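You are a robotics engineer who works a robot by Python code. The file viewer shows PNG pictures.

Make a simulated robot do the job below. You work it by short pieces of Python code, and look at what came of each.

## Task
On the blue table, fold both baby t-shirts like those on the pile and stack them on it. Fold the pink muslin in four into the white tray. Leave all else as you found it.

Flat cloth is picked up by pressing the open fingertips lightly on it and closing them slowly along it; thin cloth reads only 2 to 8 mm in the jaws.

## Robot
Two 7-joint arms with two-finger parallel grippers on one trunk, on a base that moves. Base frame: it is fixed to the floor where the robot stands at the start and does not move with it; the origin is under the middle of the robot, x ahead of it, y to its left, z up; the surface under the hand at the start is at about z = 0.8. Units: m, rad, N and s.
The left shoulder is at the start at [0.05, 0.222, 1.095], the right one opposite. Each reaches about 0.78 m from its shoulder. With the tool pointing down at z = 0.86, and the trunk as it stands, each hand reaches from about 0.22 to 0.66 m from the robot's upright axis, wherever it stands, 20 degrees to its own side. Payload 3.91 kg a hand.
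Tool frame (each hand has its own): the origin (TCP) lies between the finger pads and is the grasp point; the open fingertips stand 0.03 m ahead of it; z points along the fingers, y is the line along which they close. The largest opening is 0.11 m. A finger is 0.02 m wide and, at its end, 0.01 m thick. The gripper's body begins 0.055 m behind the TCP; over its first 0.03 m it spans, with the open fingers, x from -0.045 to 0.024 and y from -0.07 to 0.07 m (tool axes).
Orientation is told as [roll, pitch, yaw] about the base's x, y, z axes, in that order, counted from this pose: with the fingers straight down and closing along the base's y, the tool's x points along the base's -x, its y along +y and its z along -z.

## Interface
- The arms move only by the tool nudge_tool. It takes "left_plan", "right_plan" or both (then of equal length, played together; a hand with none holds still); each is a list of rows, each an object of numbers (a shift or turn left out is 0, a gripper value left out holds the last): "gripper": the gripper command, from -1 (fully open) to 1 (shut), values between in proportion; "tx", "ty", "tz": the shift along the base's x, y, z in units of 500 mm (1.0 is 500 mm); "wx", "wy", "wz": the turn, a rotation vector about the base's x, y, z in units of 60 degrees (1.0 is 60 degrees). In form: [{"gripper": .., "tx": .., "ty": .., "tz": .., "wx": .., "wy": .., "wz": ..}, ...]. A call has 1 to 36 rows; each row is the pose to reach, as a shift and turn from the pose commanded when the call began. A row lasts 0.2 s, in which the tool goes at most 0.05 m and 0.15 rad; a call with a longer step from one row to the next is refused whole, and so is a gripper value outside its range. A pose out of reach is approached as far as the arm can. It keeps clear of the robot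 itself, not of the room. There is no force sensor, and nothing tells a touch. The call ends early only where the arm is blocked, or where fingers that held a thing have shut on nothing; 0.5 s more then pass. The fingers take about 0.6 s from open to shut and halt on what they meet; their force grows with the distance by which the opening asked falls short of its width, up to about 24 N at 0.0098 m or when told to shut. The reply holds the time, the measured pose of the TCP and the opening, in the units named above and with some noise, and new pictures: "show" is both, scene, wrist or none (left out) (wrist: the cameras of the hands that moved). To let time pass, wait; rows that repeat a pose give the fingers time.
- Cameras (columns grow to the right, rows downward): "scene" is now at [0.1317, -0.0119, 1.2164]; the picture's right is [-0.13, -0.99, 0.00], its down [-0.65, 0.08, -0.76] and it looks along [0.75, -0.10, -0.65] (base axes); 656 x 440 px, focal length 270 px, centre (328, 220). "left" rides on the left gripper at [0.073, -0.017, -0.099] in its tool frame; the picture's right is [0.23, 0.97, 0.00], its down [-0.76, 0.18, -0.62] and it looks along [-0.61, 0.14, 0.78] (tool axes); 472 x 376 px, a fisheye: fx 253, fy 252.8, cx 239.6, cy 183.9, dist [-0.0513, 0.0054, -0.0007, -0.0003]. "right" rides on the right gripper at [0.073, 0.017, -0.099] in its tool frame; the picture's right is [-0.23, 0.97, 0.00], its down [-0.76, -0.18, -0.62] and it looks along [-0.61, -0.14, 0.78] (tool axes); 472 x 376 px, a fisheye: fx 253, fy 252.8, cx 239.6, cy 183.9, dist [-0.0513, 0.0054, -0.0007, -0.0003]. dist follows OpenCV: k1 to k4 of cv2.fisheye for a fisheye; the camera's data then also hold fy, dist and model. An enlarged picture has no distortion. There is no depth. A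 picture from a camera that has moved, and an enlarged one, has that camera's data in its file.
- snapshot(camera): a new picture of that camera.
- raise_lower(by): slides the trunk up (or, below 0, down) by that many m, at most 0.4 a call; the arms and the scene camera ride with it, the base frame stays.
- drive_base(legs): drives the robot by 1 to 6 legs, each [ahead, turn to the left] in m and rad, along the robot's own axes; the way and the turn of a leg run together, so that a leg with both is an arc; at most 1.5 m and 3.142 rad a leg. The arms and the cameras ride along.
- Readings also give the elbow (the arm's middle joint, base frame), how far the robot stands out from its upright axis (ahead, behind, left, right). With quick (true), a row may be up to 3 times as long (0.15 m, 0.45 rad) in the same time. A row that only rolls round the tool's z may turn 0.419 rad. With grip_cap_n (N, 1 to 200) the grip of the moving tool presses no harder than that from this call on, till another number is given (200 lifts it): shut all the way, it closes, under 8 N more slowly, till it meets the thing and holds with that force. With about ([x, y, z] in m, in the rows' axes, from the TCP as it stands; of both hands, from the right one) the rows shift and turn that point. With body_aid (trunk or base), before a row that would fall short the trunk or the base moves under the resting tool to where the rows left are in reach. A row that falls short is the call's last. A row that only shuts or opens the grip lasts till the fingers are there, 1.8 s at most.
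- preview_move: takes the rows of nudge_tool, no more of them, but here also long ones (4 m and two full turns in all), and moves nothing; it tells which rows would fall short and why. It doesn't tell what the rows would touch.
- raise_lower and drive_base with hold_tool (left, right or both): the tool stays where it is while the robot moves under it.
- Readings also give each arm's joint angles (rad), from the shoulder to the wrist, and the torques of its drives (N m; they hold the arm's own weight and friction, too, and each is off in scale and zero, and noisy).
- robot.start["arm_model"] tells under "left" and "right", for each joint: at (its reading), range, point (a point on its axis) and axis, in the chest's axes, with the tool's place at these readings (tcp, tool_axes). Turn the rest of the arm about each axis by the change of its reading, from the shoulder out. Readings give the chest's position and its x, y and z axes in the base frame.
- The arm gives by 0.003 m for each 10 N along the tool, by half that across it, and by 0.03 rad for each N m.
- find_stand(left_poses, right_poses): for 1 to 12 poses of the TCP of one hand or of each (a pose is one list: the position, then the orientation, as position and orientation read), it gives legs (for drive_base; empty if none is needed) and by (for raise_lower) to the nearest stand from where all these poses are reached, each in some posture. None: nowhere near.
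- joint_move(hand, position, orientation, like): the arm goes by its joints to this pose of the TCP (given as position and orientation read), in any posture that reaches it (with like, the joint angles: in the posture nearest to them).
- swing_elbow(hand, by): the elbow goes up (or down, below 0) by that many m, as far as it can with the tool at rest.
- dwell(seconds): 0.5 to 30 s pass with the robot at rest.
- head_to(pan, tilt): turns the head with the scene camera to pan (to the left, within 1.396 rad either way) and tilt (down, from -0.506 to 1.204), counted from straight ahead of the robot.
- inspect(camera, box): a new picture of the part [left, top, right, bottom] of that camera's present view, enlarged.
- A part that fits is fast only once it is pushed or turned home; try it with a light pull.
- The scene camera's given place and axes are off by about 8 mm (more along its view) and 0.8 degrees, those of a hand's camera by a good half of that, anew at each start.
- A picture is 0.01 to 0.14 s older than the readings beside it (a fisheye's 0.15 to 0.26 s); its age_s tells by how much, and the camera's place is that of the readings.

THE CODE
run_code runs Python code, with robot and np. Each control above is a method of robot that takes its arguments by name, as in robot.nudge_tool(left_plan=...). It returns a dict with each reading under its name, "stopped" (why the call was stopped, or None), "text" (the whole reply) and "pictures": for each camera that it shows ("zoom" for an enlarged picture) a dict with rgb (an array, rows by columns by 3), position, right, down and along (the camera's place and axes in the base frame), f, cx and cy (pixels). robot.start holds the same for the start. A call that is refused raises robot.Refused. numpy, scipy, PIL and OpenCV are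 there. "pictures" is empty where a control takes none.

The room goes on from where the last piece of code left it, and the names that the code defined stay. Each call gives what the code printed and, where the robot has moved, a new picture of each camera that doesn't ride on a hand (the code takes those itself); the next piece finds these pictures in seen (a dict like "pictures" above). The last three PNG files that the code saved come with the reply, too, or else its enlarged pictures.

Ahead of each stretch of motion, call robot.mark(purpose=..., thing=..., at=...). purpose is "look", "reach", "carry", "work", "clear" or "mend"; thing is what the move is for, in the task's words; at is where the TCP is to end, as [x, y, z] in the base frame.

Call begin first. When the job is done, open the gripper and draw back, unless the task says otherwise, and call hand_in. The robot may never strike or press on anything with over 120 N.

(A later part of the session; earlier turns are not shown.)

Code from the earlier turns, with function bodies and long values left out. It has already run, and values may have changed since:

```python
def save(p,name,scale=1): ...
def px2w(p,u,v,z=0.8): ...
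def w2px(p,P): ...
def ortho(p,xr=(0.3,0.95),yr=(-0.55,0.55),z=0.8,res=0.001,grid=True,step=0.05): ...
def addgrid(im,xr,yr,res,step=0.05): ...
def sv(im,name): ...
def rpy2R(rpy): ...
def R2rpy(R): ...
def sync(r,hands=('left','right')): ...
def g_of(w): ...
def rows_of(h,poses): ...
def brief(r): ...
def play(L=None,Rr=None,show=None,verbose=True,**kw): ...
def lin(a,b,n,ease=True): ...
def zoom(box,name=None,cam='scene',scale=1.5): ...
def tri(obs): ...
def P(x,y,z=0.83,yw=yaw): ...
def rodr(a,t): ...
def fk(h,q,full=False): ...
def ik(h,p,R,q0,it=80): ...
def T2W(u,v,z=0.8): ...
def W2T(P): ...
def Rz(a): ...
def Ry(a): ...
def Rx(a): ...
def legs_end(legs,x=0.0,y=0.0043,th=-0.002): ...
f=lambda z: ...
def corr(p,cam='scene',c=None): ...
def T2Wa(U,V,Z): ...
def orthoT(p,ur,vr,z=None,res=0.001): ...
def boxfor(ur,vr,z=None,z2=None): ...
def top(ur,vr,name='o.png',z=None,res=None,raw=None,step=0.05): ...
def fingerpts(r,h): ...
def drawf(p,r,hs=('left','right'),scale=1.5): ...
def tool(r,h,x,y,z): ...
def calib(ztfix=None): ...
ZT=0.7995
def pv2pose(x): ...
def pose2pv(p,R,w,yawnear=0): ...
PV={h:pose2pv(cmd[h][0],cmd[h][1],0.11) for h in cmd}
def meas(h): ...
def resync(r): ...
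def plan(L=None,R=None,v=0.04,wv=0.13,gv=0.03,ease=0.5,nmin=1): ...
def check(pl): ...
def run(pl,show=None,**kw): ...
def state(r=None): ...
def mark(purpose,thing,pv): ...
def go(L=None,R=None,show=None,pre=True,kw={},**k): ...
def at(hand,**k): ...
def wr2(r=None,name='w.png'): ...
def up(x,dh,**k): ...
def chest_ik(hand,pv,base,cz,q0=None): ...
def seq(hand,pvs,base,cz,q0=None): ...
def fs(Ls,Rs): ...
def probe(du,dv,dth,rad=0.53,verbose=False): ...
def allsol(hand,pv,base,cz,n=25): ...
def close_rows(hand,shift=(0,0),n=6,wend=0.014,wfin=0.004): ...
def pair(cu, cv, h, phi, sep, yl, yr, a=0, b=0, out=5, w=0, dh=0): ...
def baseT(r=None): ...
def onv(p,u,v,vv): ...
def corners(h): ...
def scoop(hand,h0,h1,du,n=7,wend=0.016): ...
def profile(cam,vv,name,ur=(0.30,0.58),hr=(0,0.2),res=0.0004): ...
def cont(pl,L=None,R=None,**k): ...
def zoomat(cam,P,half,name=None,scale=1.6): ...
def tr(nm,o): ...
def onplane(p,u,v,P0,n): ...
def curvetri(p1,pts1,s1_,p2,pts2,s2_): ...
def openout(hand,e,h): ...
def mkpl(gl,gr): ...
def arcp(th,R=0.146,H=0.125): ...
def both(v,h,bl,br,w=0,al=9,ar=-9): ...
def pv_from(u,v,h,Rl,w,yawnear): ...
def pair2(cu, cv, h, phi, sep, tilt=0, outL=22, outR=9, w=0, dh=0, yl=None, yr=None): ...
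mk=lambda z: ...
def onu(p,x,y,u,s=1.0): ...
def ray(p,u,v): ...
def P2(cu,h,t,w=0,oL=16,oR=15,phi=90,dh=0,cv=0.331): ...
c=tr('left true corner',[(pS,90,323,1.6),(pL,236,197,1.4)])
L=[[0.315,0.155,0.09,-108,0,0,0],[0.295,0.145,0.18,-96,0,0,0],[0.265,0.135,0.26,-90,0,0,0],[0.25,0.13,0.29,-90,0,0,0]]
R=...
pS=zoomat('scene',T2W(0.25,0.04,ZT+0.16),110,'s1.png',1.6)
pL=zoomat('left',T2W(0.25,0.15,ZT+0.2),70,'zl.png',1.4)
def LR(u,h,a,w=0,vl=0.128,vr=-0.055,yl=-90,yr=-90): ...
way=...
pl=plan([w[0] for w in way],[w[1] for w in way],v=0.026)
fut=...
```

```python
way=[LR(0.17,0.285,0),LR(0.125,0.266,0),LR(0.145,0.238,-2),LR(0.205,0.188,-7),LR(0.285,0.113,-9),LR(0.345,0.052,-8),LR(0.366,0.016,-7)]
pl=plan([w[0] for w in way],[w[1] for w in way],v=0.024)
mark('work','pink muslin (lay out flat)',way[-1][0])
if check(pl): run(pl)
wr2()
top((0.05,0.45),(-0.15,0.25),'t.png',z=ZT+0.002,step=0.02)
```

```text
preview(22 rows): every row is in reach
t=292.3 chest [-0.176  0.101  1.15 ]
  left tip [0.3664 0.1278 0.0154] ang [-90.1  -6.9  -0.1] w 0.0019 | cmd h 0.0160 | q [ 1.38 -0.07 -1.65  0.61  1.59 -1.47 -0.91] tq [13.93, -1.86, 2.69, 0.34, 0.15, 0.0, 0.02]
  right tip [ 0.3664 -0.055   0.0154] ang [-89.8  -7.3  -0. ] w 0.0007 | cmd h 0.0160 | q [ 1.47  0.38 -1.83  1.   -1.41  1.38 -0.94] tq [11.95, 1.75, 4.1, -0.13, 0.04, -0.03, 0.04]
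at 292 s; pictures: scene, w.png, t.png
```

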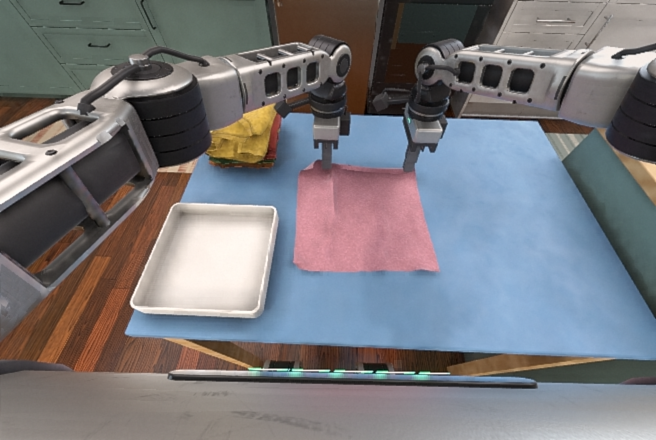

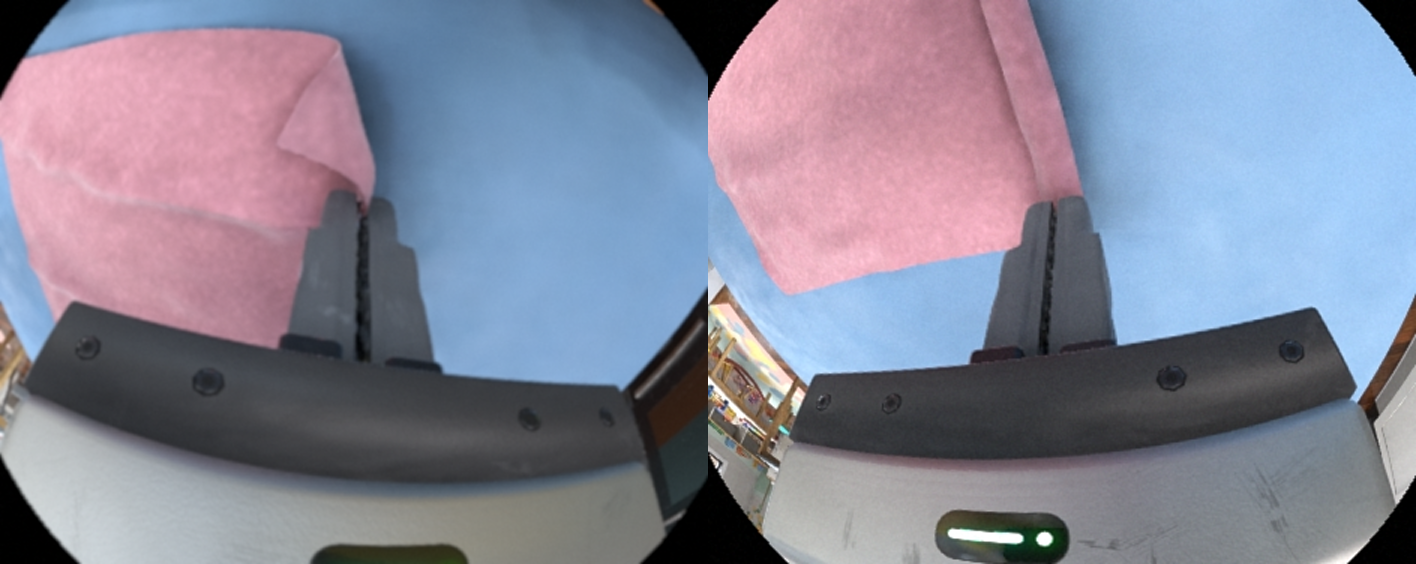

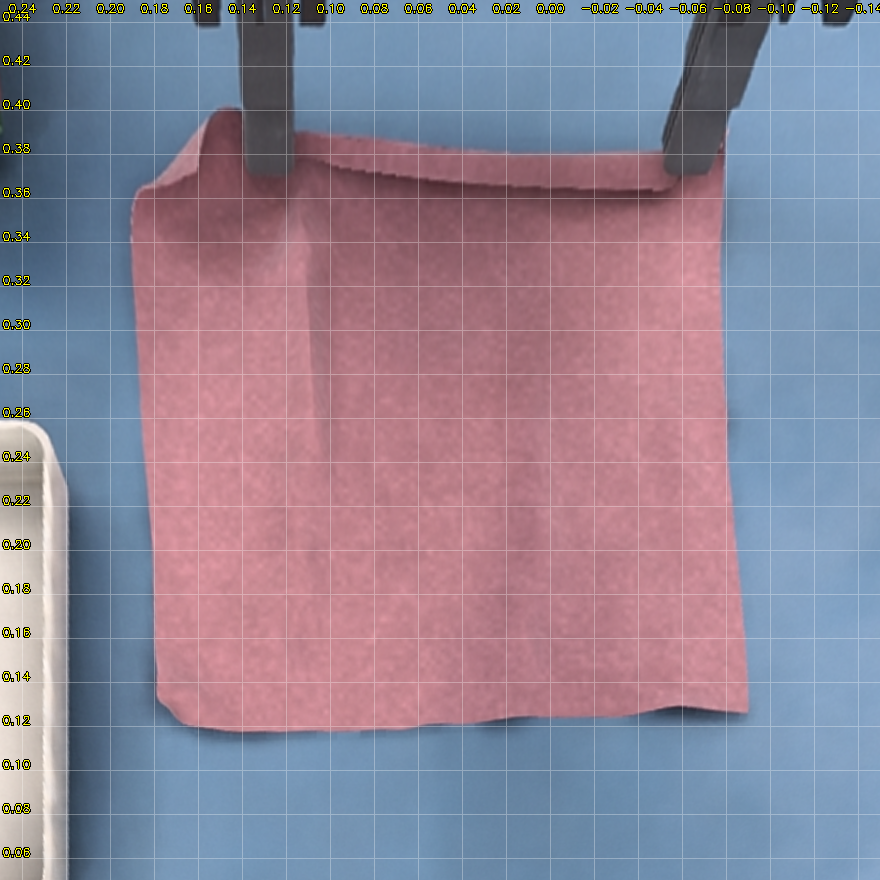

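```python
rows=[LR(0.367,0.008,-6,0,vr=-0.053),LR(0.370,0.007,-5,0.016,vr=-0.053),LR(0.378,0.007,-2,0.022,vr=-0.053),LR(0.391,0.007,2,0.024,vr=-0.053),LR(0.404,0.008,5,0.026,vr=-0.054),LR(0.412,0.016,7,0.03,vl=0.13,vr=-0.056),LR(0.408,0.034,6,0.036,vl=0.14,vr=-0.06),LR(0.398,0.05,4,0.04,vl=0.152,vr=-0.063)]
pl={'left':np.array([w[0] for w in rows]),'right':np.array([w[1] for w in rows])}
mark('clear','pink muslin (let go of the spread edge)',rows[-1][0])
if check(pl): run(pl)
wr2()
top((0.05,0.45),(-0.15,0.25),'t.png',z=ZT+0.002,step=0.02)
```

```text
preview(8 rows): every row is in reach
t=294.3 chest [-0.176  0.101  1.151]
  left tip [0.399  0.1525 0.0504] ang [-90.1   4.3  -0. ] w 0.0400 | cmd h 0.0500 | q [ 1.47  0.09 -1.7   0.88  1.53 -1.35 -0.78] tq [14.64, -1.64, 4.06, 0.23, 0.11, 0.01, 0.02]
  right tip [ 0.3985 -0.0625  0.0502] ang [-89.9   4.1   0. ] w 0.0403 | cmd h 0.0500 | q [ 1.57  0.45 -1.86  1.15 -1.5   1.25 -0.86] tq [11.8, 0.89, 4.56, -0.16, 0.06, -0.06, 0.05]
at 294 s; pictures: scene, w.png, t.png
```

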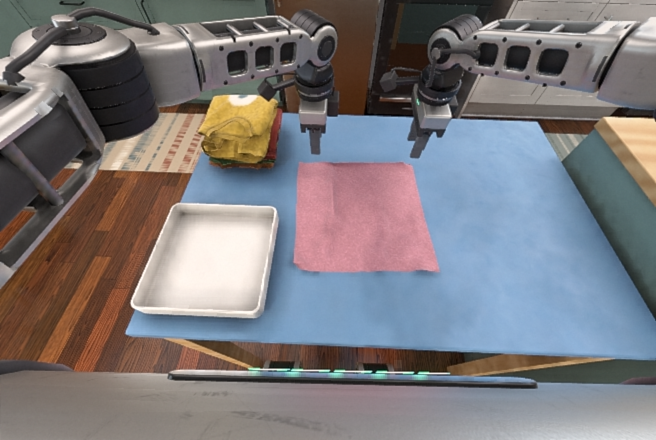

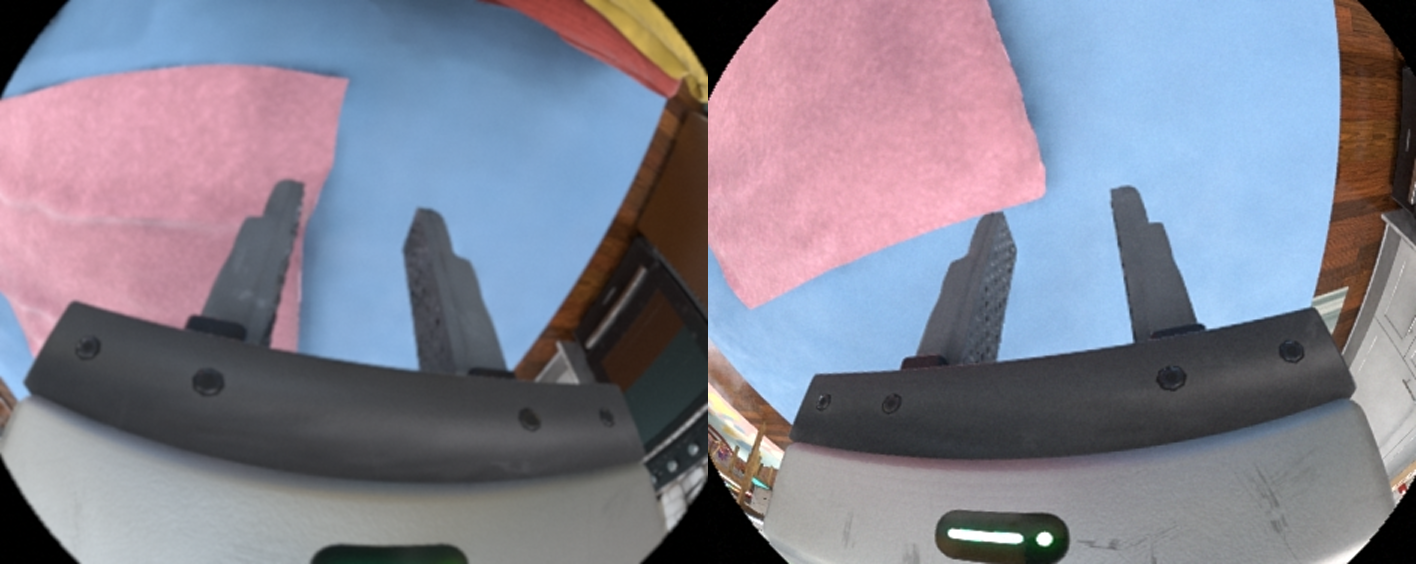

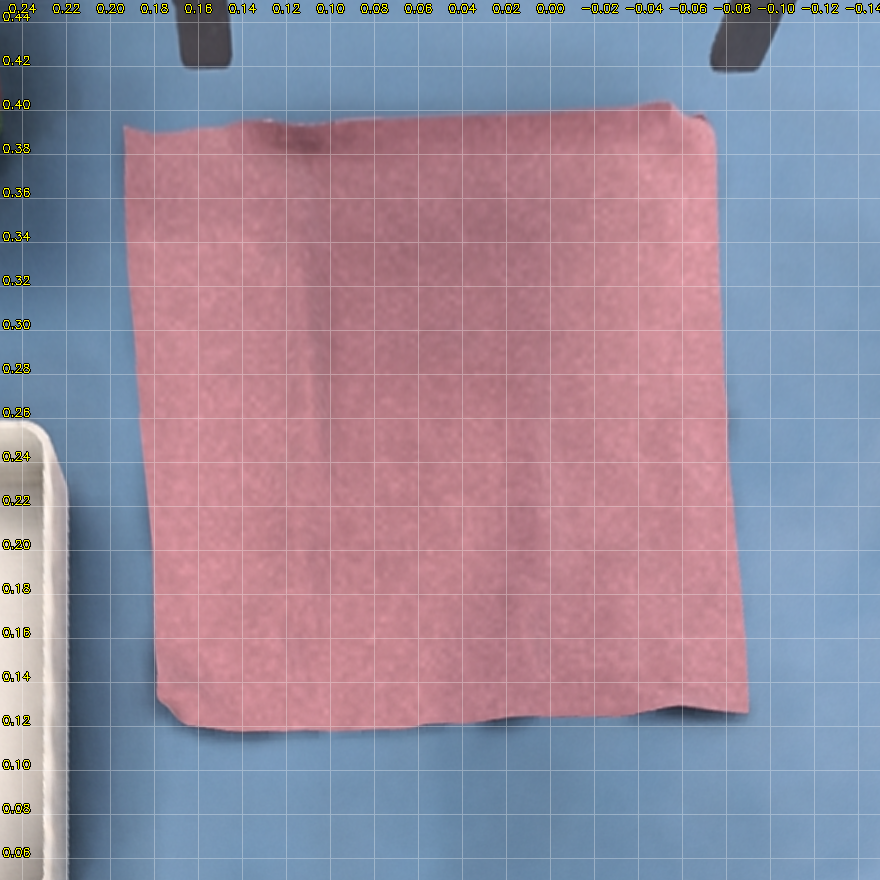

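```python
pL=zoomat('left',T2W(0.38,0.165,ZT+0.003),65,None)
pR=zoomat('right',T2W(0.385,-0.05,ZT+0.003),65,None)
a_=addgrid(orthoT(pL,(0.33,0.43),(0.11,0.22),ZT+0.003,0.00025),(0.33,0.43),(0.11,0.22),0.00025,0.01)
b_=addgrid(orthoT(pR,(0.33,0.43),(-0.10,0.01),ZT+0.003,0.00025),(0.33,0.43),(-0.10,0.01),0.00025,0.01)
sv(np.hstack([a_,b_]),'o.png')
gl=[0.379,0.174,-0.0008,-87.5,1,1,0.046]; gr=[0.387,-0.057,-0.0008,-87.5,1,0,0.046]
def pinch2(gl,gr,sl,sr,n=7,wend=0.013,wfin=0.002,v=0.018):
    pl=plan([up(gl,0.016),up(gl,0.005),gl],[up(gr,0.016),up(gr,0.005),gr],v=v)
    keep=dict(PV); PV['left']=np.array(gl,float); PV['right']=np.array(gr,float)
    cl={'left':close_rows('left',sl,n=n,wend=wend,wfin=wfin),'right':close_rows('right',sr,n=n,wend=wend,wfin=wfin)}; PV.update(keep)
    return {h:np.vstack([pl[h],cl[h]]) for h in pl}
pl=pinch2(gl,gr,(-0.021,-0.001),(-0.021,-0.001)); check(pl)
```

```text
preview(13 rows): every row is in reach
at 294 s; pictures: scene, o.png
```

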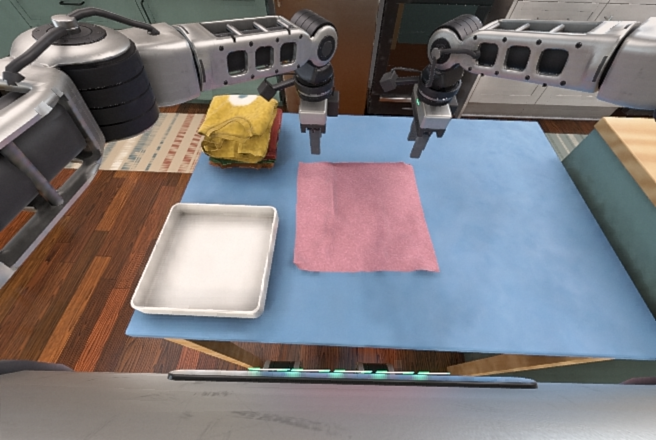

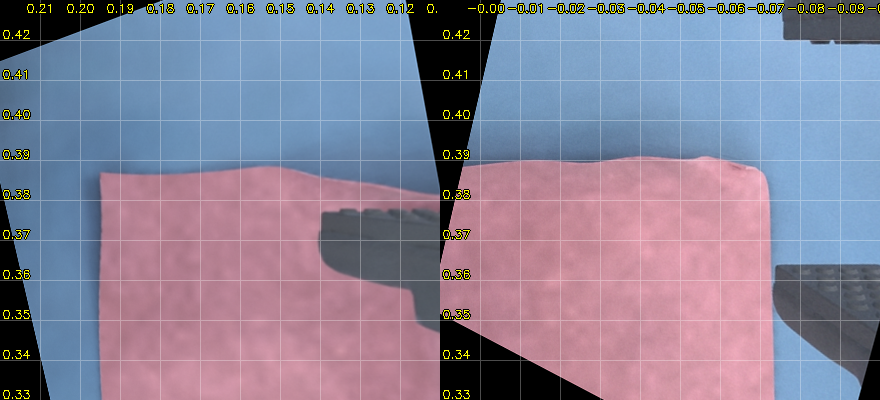

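```python
gl=[0.380,0.176,-0.0008,-88,1,1,0.046]; gr=[0.384,-0.056,-0.0008,-88,1,0,0.046]
pl=pinch2(gl,gr,(-0.021,-0.001),(-0.021,-0.001))
mark('reach','pink muslin (far corners)',gl)
if check(pl): run(pl)
wr2()
zoomat('left',T2W(0.36,0.175,ZT+0.01),50,'zl.png',1.3); zoomat('right',T2W(0.363,-0.056,ZT+0.01),50,'zr.png',1.3);
```

```text
preview(13 rows): every row is in reach
t=297.4 chest [-0.176  0.101  1.15 ]
  left tip [0.3603 0.1746 0.002 ] ang [-88.2   1.3   0.8] w 0.0015 | cmd h -0.0008 | q [ 1.41  0.2  -1.76  1.06  1.51 -1.3  -0.67] tq [11.11, -1.1, 2.43, 0.88, 0.18, -0.18, 0.06]
  right tip [ 0.3642 -0.0565  0.0021] ang [-87.9   1.4   0. ] w 0.0019 | cmd h -0.0008 | q [ 1.49  0.47 -1.89  1.23 -1.54  1.19 -0.82] tq [9.11, 1.95, 3.0, -0.03, 0.12, 0.24, 0.0]
at 297 s; pictures: scene, w.png, zl.png, zr.png
```

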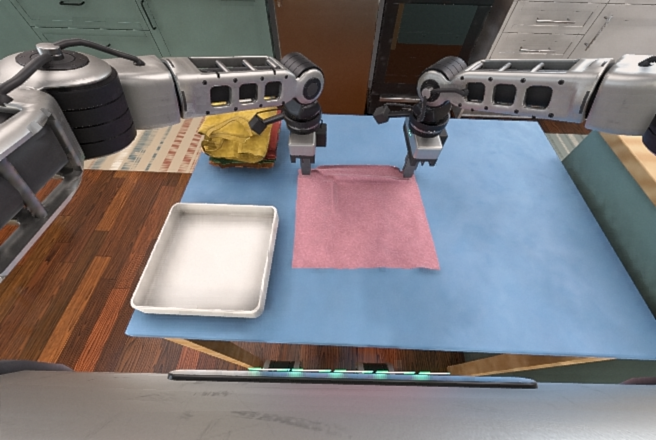

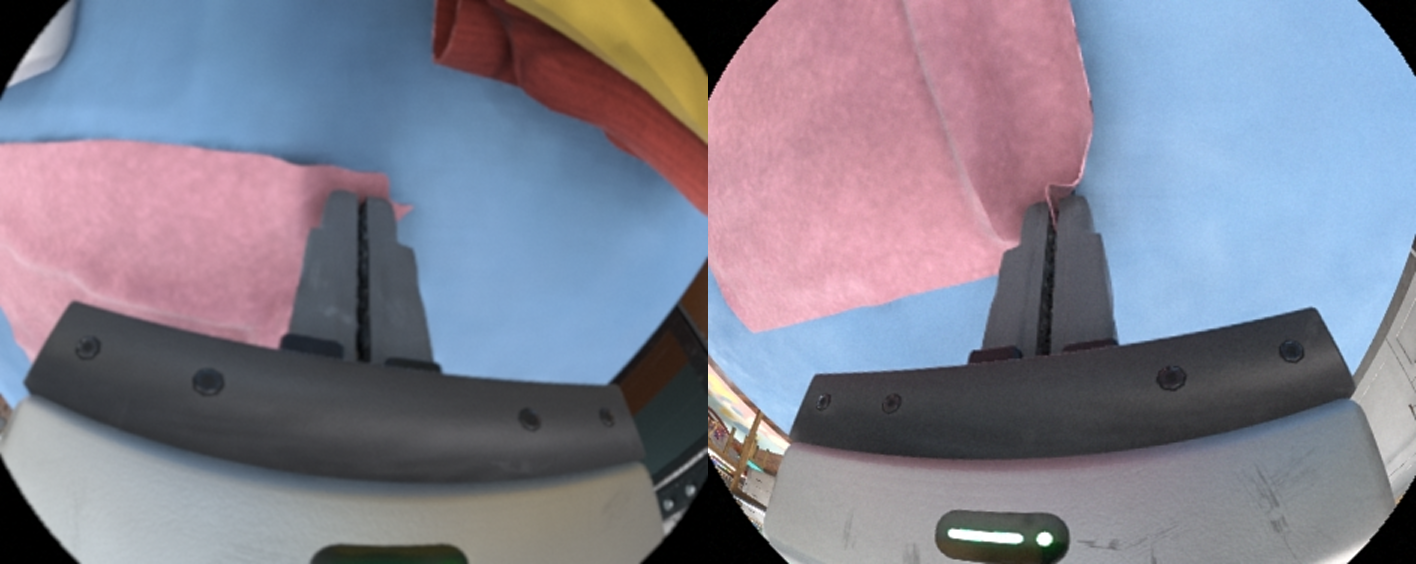

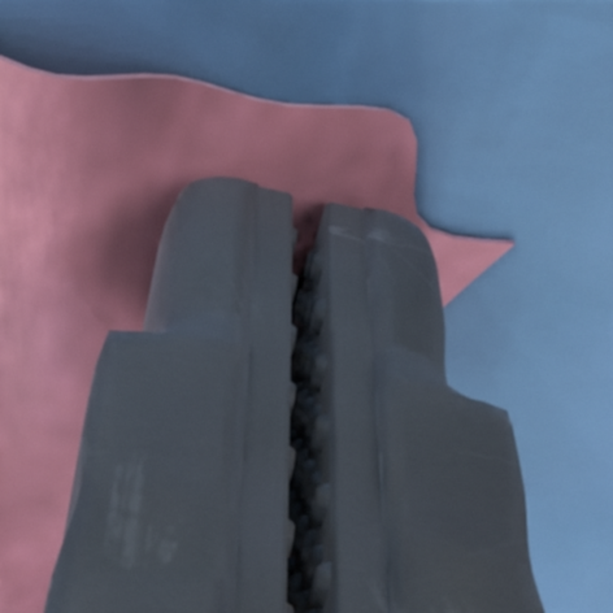

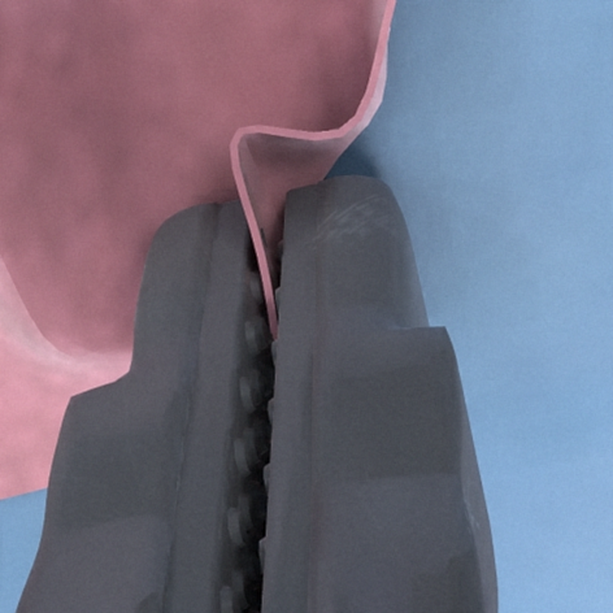

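```python
mark('work','pink muslin (first fold)',[0.145,0.165,0.012,-88,15,0,0])
go([at('left',h=0.018,du=-0.002),at('left',h=0.04,du=-0.011)],[at('right',h=0.018,du=-0.002),at('right',h=0.04,du=-0.011)],v=0.02)
wr2()
zoomat('left',T2W(0.35,0.175,ZT+0.035),55,'zl.png',1.3)
top((0.05,0.45),(-0.15,0.25),'t.png',z=ZT+0.002,step=0.02)
```

```text
preview(4 rows): every row is in reach
t=298.5 chest [-0.176  0.101  1.15 ]
  left tip [0.3487 0.1746 0.0407] ang [-88.3   1.1   1. ] w 0.0015 | cmd h 0.0400 | q [ 1.47  0.25 -1.73  1.19  1.52 -1.37 -0.6 ] tq [13.82, -0.46, 4.66, 0.18, 0.06, -0.11, 0.07]
  right tip [ 0.3525 -0.057   0.0406] ang [-87.9   1.1  -0.1] w 0.0019 | cmd h 0.0400 | q [ 1.57  0.53 -1.87  1.35 -1.52  1.26 -0.77] tq [10.96, 0.98, 4.64, -0.32, 0.0, 0.02, 0.03]
at 299 s; pictures: scene, w.png, zl.png, t.png
```

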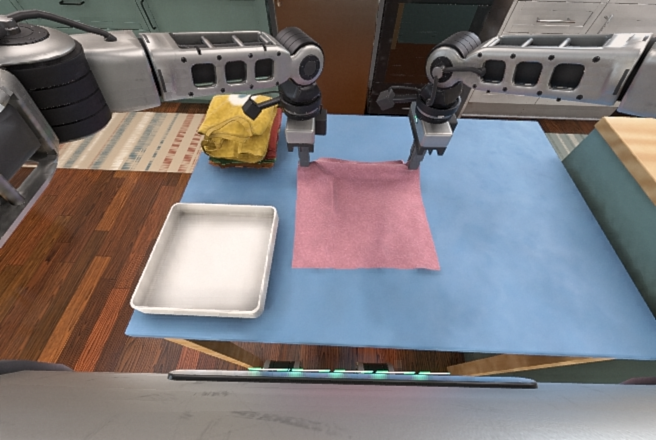

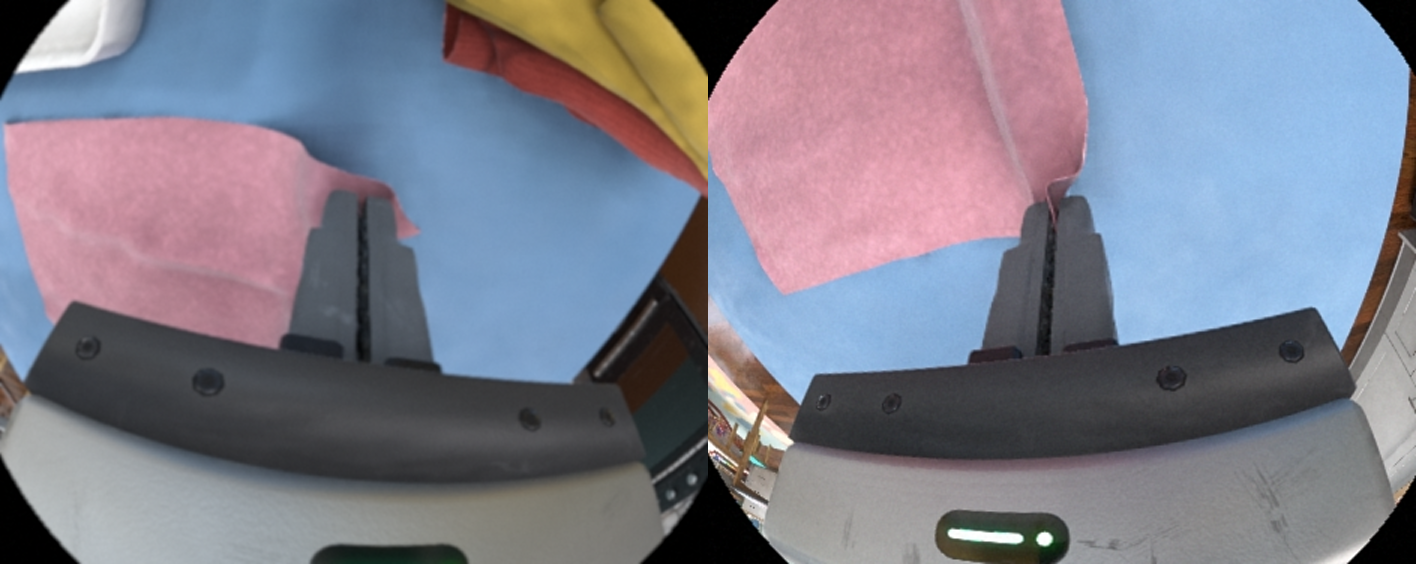

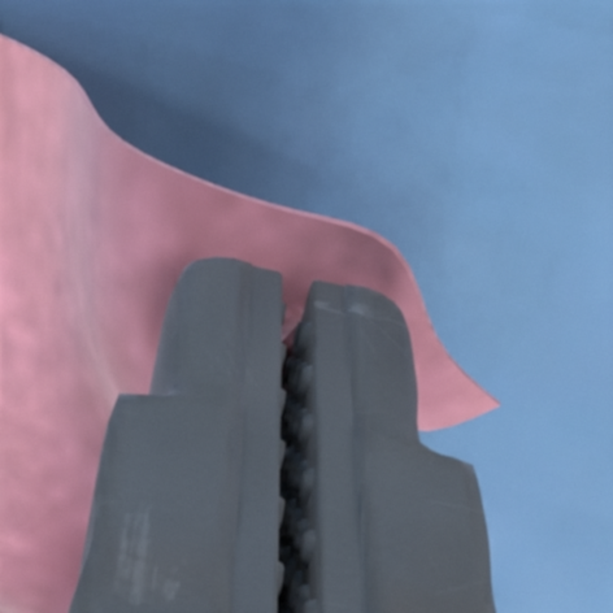

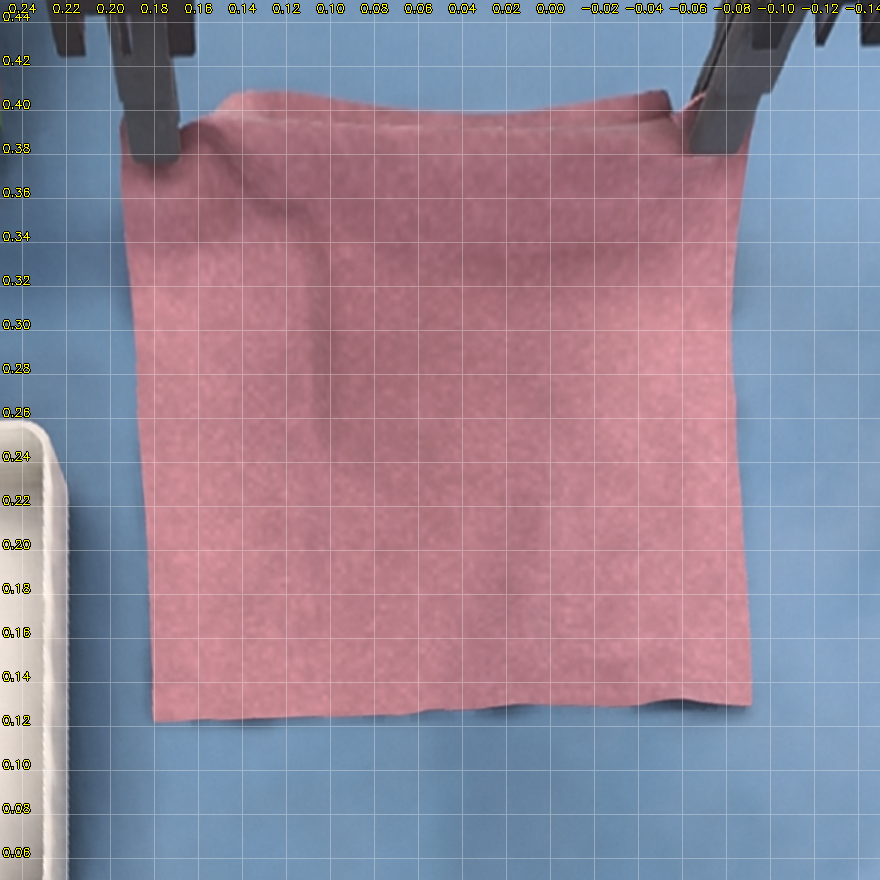

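```python
def FL(u,h,a,f,w=0): return [u,0.175-0.013*f,h,-88,a,0,w],[u+0.005,-0.057-0.014*f,h,-88,a,0,w]
way=[FL(0.315,0.075,3,0.2),FL(0.255,0.092,8,0.5),FL(0.195,0.072,14,0.8),FL(0.158,0.036,18,0.96),FL(0.147,0.014,20,1)]
pl=plan([w[0] for w in way],[w[1] for w in way],v=0.024)
if check(pl): run(pl)
wr2()
top((0.05,0.35),(-0.15,0.25),'t.png',z=ZT+0.004,step=0.02)
```

```text
preview(12 rows): every row is in reach
t=302.4 chest [-0.176  0.101  1.151]
  left tip [0.1477 0.1621 0.0143] ang [-88.2  19.9  -0.2] w 0.0015 | cmd h 0.0140 | q [ 1.44  0.4  -1.98  2.24  0.84 -1.42  0.44] tq [9.33, 0.03, 3.93, 1.77, -0.06, -0.21, 0.02]
  right tip [ 0.1526 -0.0707  0.0141] ang [-87.9  19.6   0.3] w 0.0019 | cmd h 0.0140 | q [ 1.5   0.91 -2.12  2.42 -2.43  1.26  0.15] tq [6.91, 1.69, 3.45, 1.76, -0.21, 0.17, 0.01]
at 302 s; pictures: scene, w.png, t.png
```

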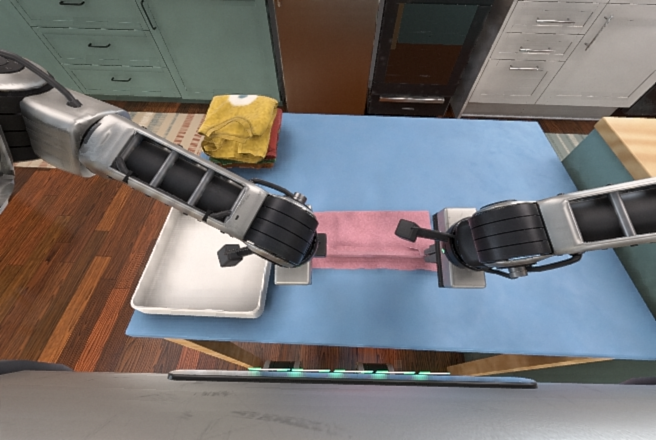

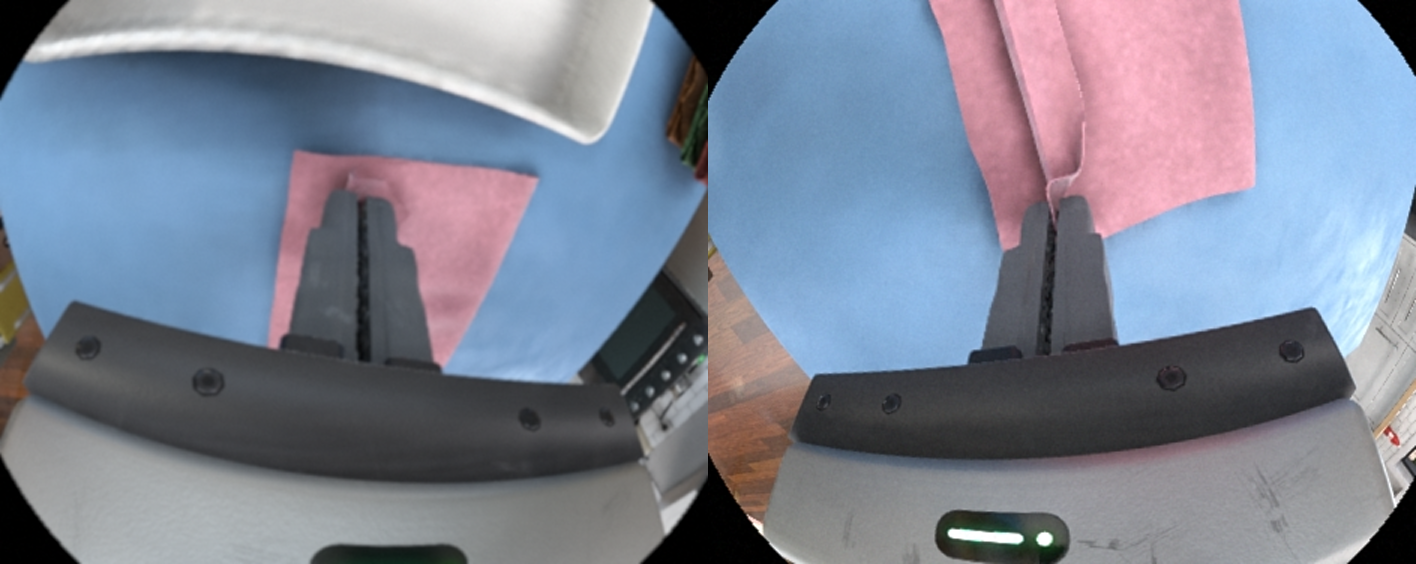

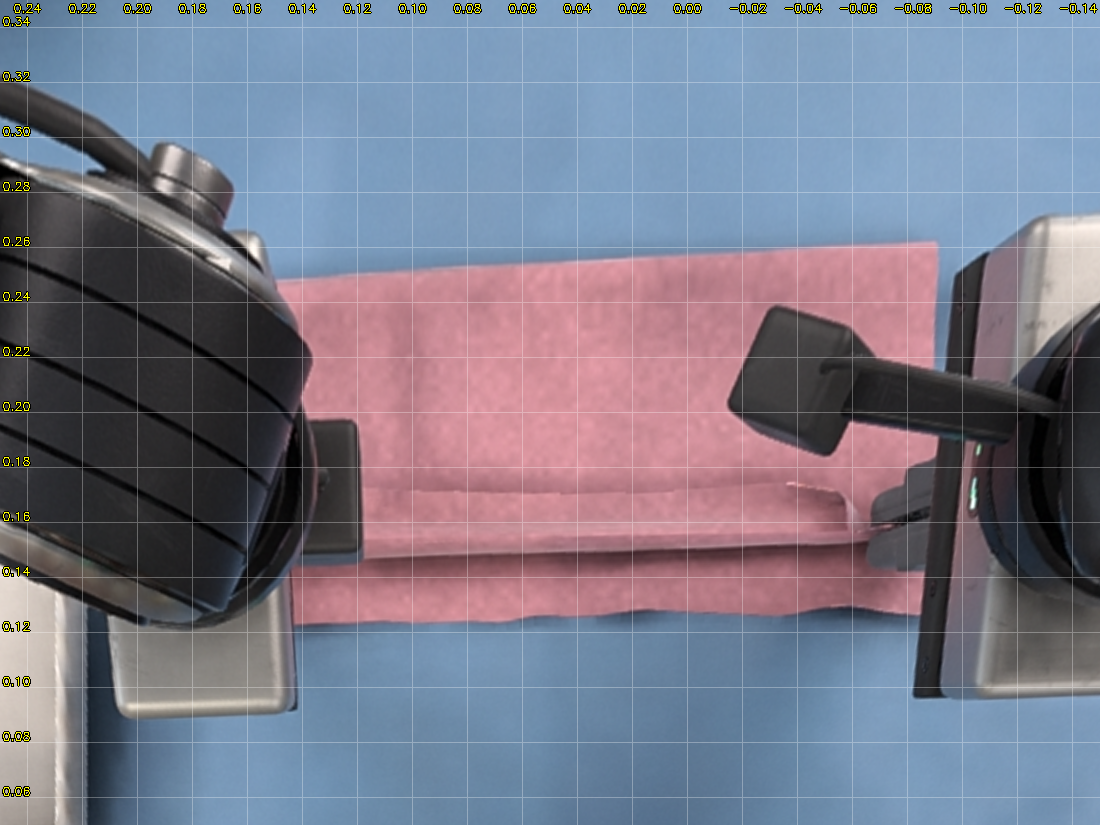

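```python
def FL2(u,h,a,w,ur=None,wr=None,hr=None): return [u,0.162,h,-88,a,0,w],[(u+0.005) if ur is None else ur,-0.070,h if hr is None else hr,-88,a,0,w if wr is None else wr]
rows=[FL2(0.148,0.011,19,0,0.151),FL2(0.150,0.013,17,0.02,0.151,0.018,0.011),FL2(0.154,0.015,14,0.046,0.150,0.028,0.011),FL2(0.143,0.013,11,0.048,0.141,0.03,0.010),FL2(0.126,0.011,9,0.042,0.127,0.03,0.009),FL2(0.110,0.011,8,0.034,0.114,0.03,0.009),FL2(0.100,0.016,7,0.032,0.105,0.03,0.015),FL2(0.100,0.034,6,0.034,0.105,0.034),FL2(0.110,0.055,5,0.038,0.118,0.038)]
pl={'left':np.array([w[0] for w in rows]),'right':np.array([w[1] for w in rows])}
mark('clear','pink muslin (let go after first fold)',rows[-1][0])
if check(pl): run(pl)
wr2()
top((0.05,0.35),(-0.15,0.25),'t.png',z=ZT+0.004,step=0.02)
```

```text
preview(9 rows): every row is in reach
t=304.8 chest [-0.176  0.101  1.15 ]
  left tip [0.1109 0.1619 0.0555] ang [-88.1   5.2   0. ] w 0.0377 | cmd h 0.0550 | q [ 1.52  0.44 -1.83  2.26  1.26 -1.4   0.31] tq [8.84, -1.04, 4.12, 1.19, -0.05, 0.04, 0.12]
  right tip [ 0.1185 -0.0698  0.0551] ang [-87.9   5.2  -0. ] w 0.0381 | cmd h 0.0550 | q [ 1.66  0.93 -2.02  2.44 -1.93  1.29 -0.03] tq [6.46, -0.1, 3.55, 1.12, -0.12, -0.13, 0.03]
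at 305 s; pictures: scene, w.png, t.png
```

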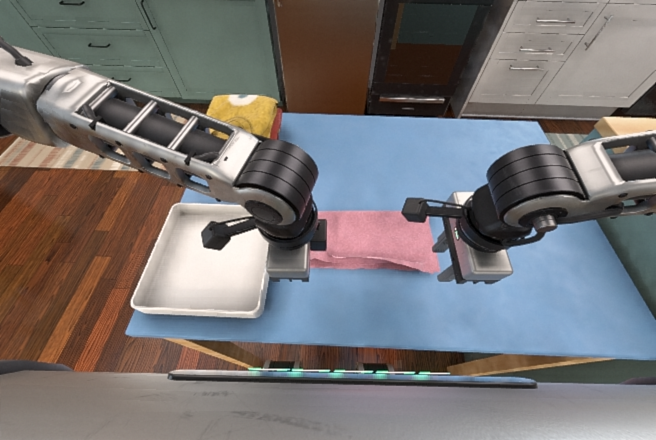

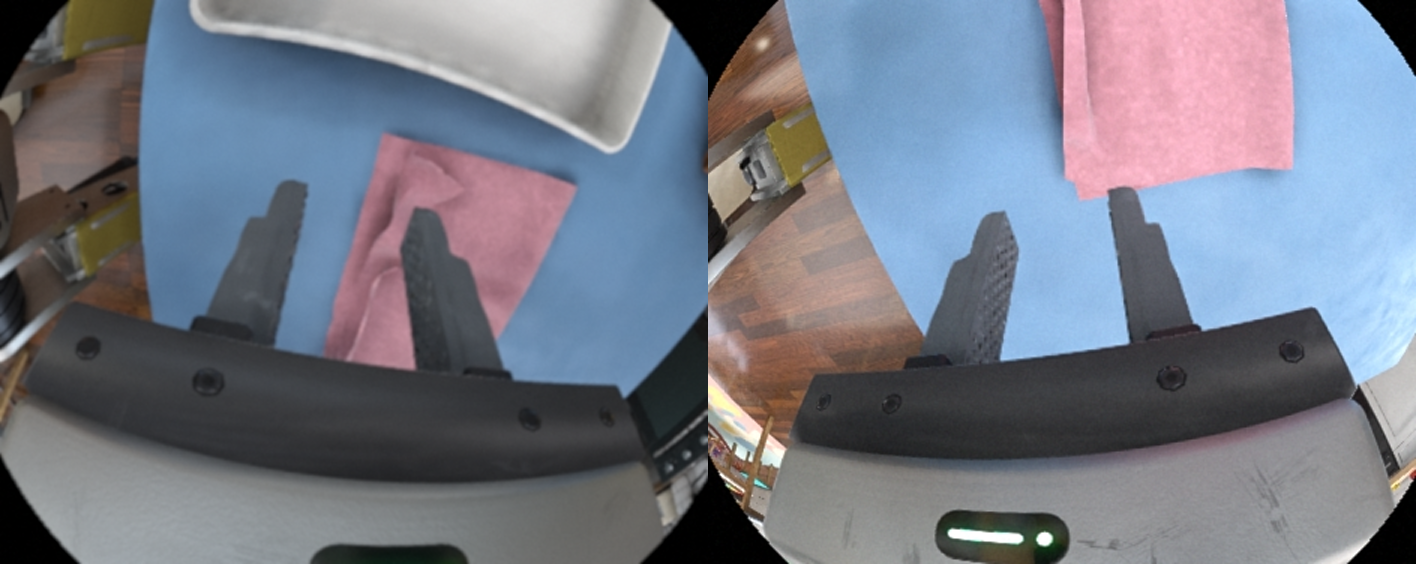

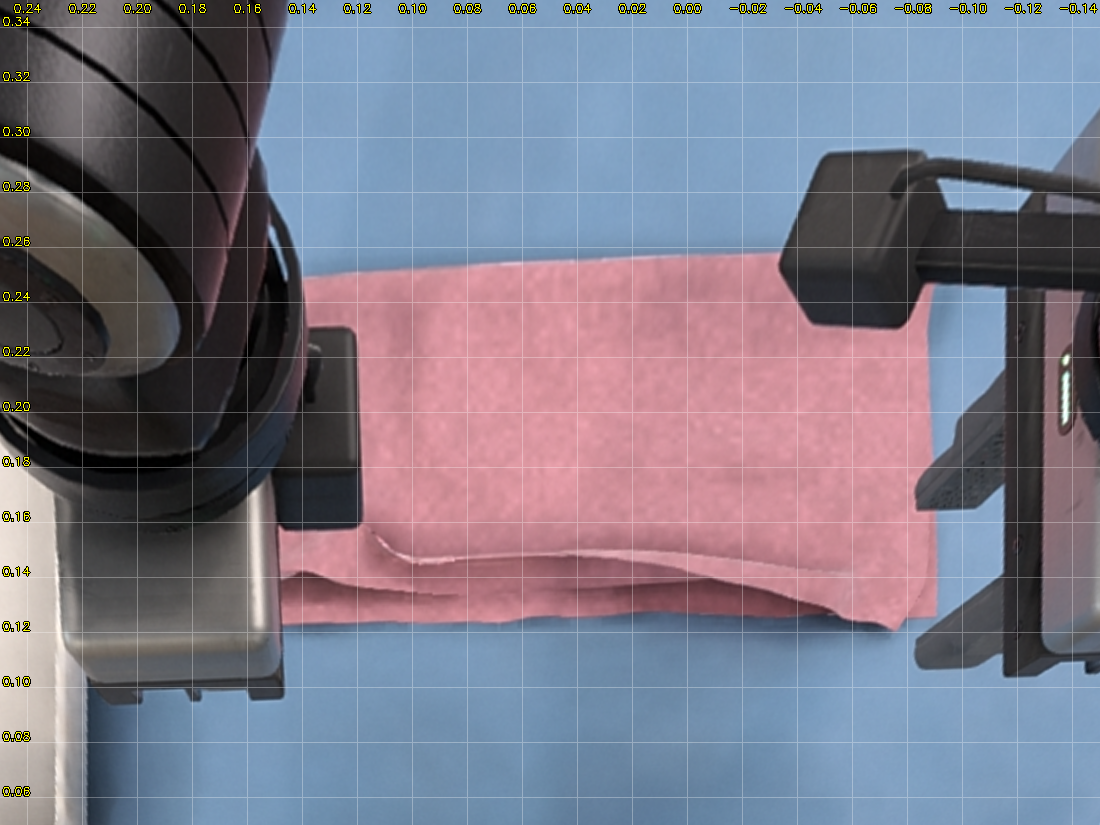

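```python
pL=zoomat('left',T2W(0.15,0.15,ZT+0.005),55,'zl.png',1.6)
pR=zoomat('right',T2W(0.14,0.0,ZT+0.005),90,'zr.png',1.4)
ur,vr=(0.10,0.27),(0.06,0.21)
sv(addgrid(orthoT(pL,ur,vr,ZT+0.004,0.00022),ur,vr,0.00022,0.01),'o.png')
```

```text
at 305 s; pictures: zl.png, zr.png, o.png
```

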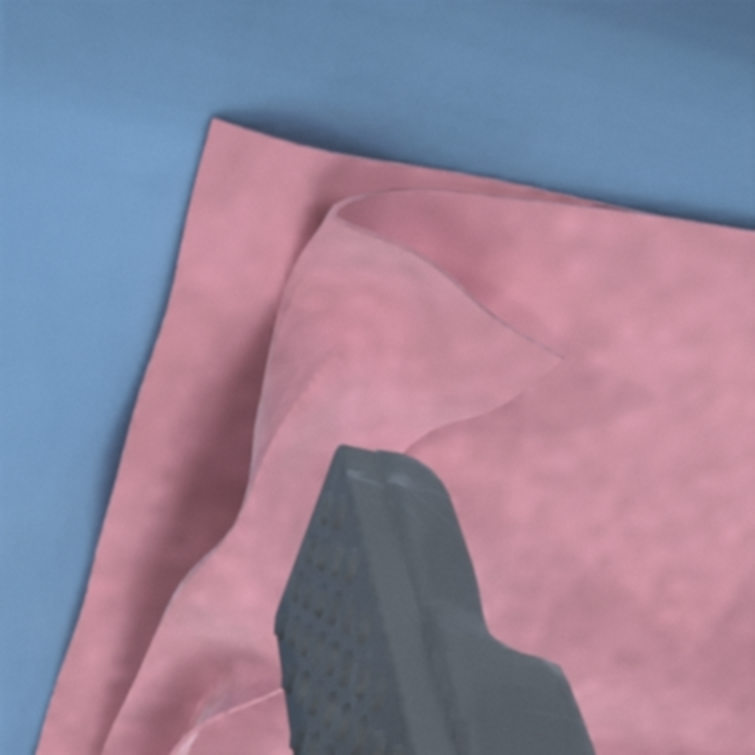

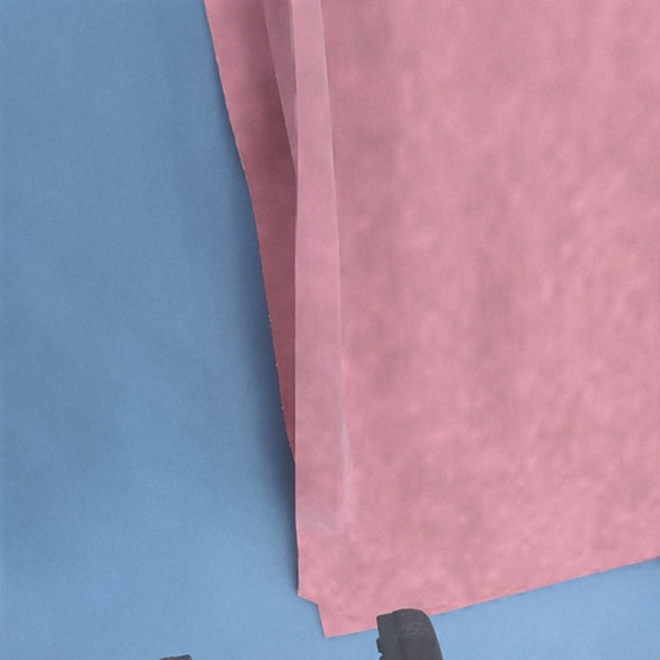

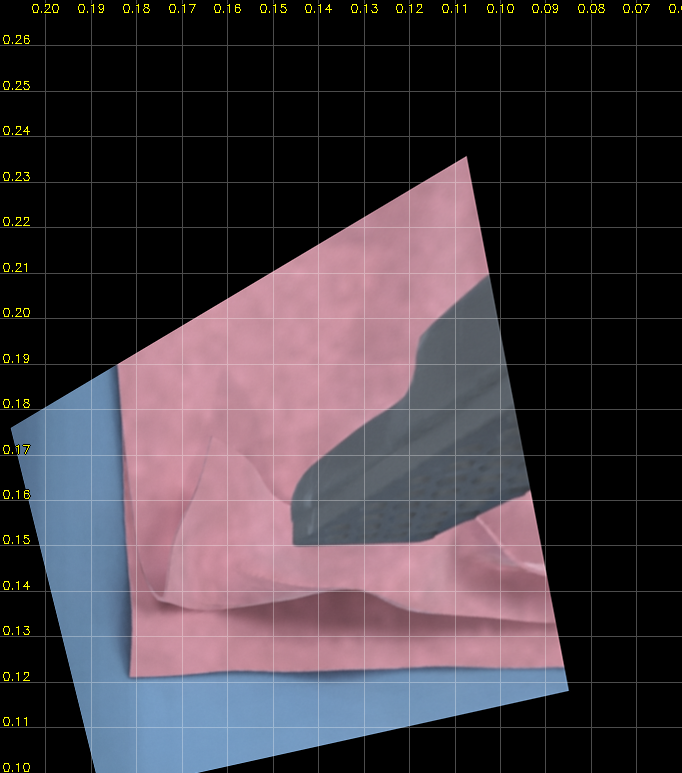

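```python
r=robot.dwell(seconds=4)
pL2=zoomat('left',T2W(0.15,0.15,ZT+0.005),55,'zl.png',1.6)
top((0.05,0.35),(-0.15,0.25),'t.png',z=ZT+0.004,step=0.02)
```

```text
at 309 s; pictures: scene, zl.png, t.png
```

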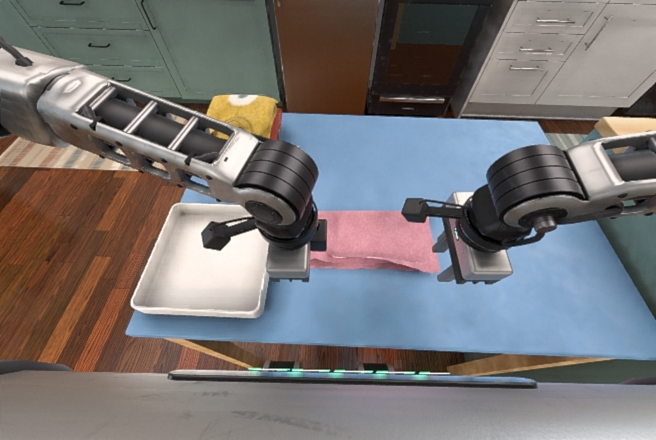

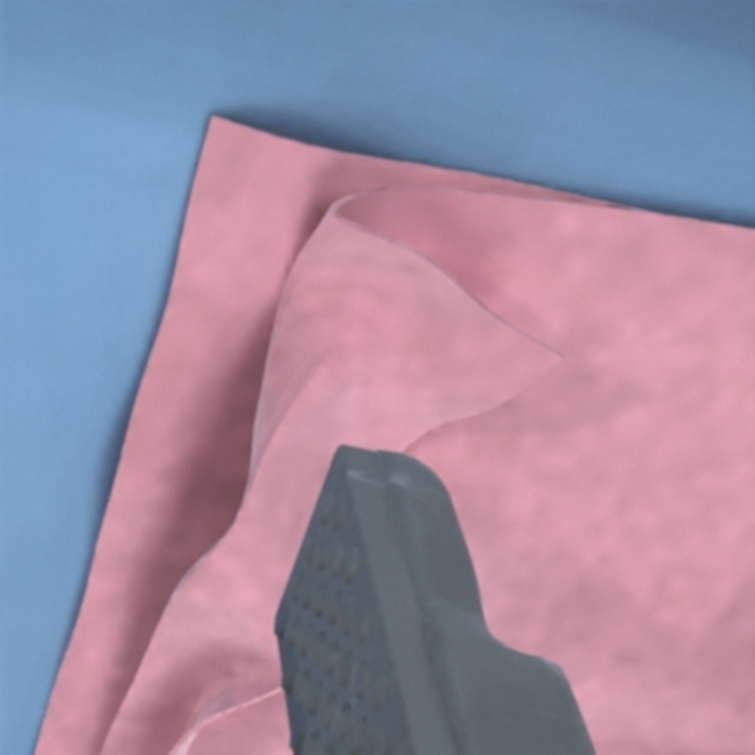

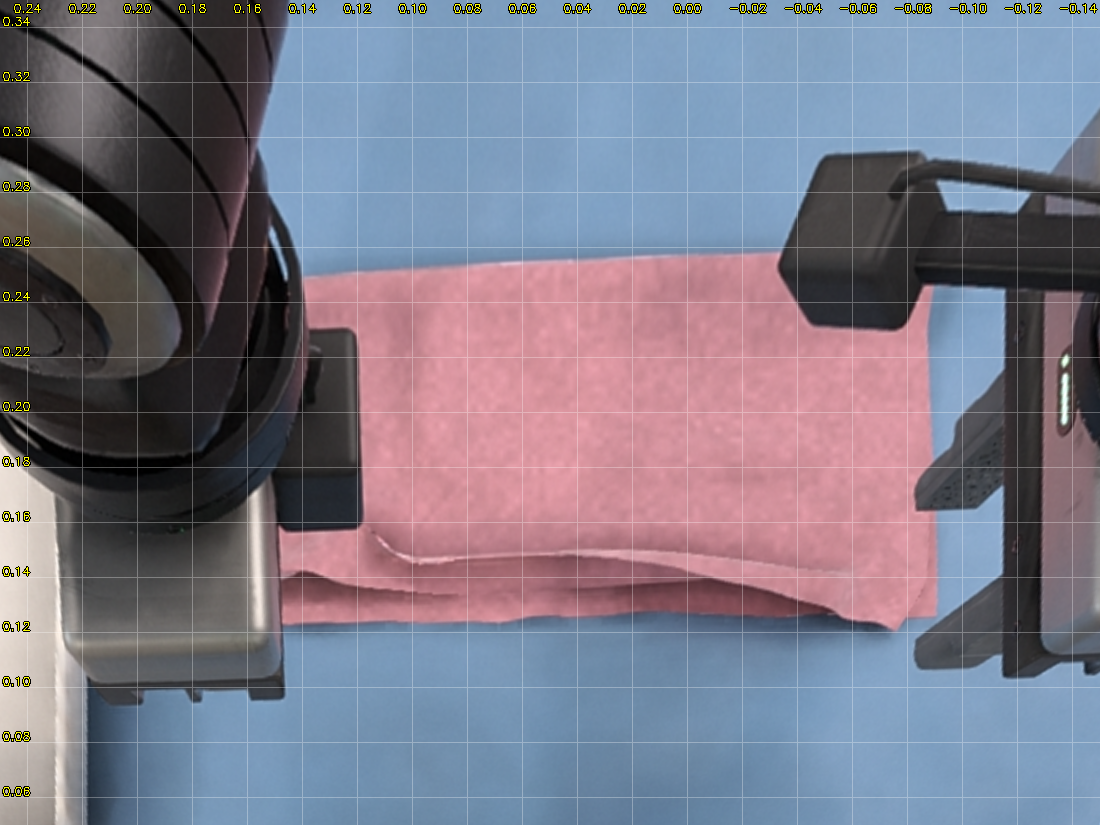

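```python
hv=[0.158,0.166,0.04,-88,-6,0,0.06]
mark('mend','pink muslin (turned-back corner)',[0.14,0.166,0.014,-88,0,0,0])
go([[0.135,0.164,0.052,-88,0,0,0.05],hv],None,v=0.02)
pL3=zoomat('left',T2W(0.15,0.16,ZT+0.005),55,'zl.png',1.6)
pS=zoomat('scene',T2W(0.17,0.14,ZT+0.005),35,'s1.png',1.4)
```

```text
preview(4 rows): every row is in reach
t=310.2 chest [-0.176  0.101  1.15 ]
  left tip [0.1589 0.166  0.0401] ang [-88.1  -6.   -0.2] w 0.0596 | cmd h 0.0400 | q [ 1.48  0.46 -1.79  1.95  1.5  -1.37 -0.06] tq [10.08, -0.15, 4.83, 1.83, 0.11, 0.12, 0.13]
  right tip [ 0.1185 -0.0698  0.0548] ang [-87.9   5.2  -0. ] w 0.0381 | cmd h 0.0550 | q [ 1.66  0.93 -2.02  2.44 -1.93  1.29 -0.03] tq [6.73, 0.44, 3.78, 0.98, -0.04, -0.1, 0.01]
at 310 s; pictures: scene, zl.png, s1.png
```

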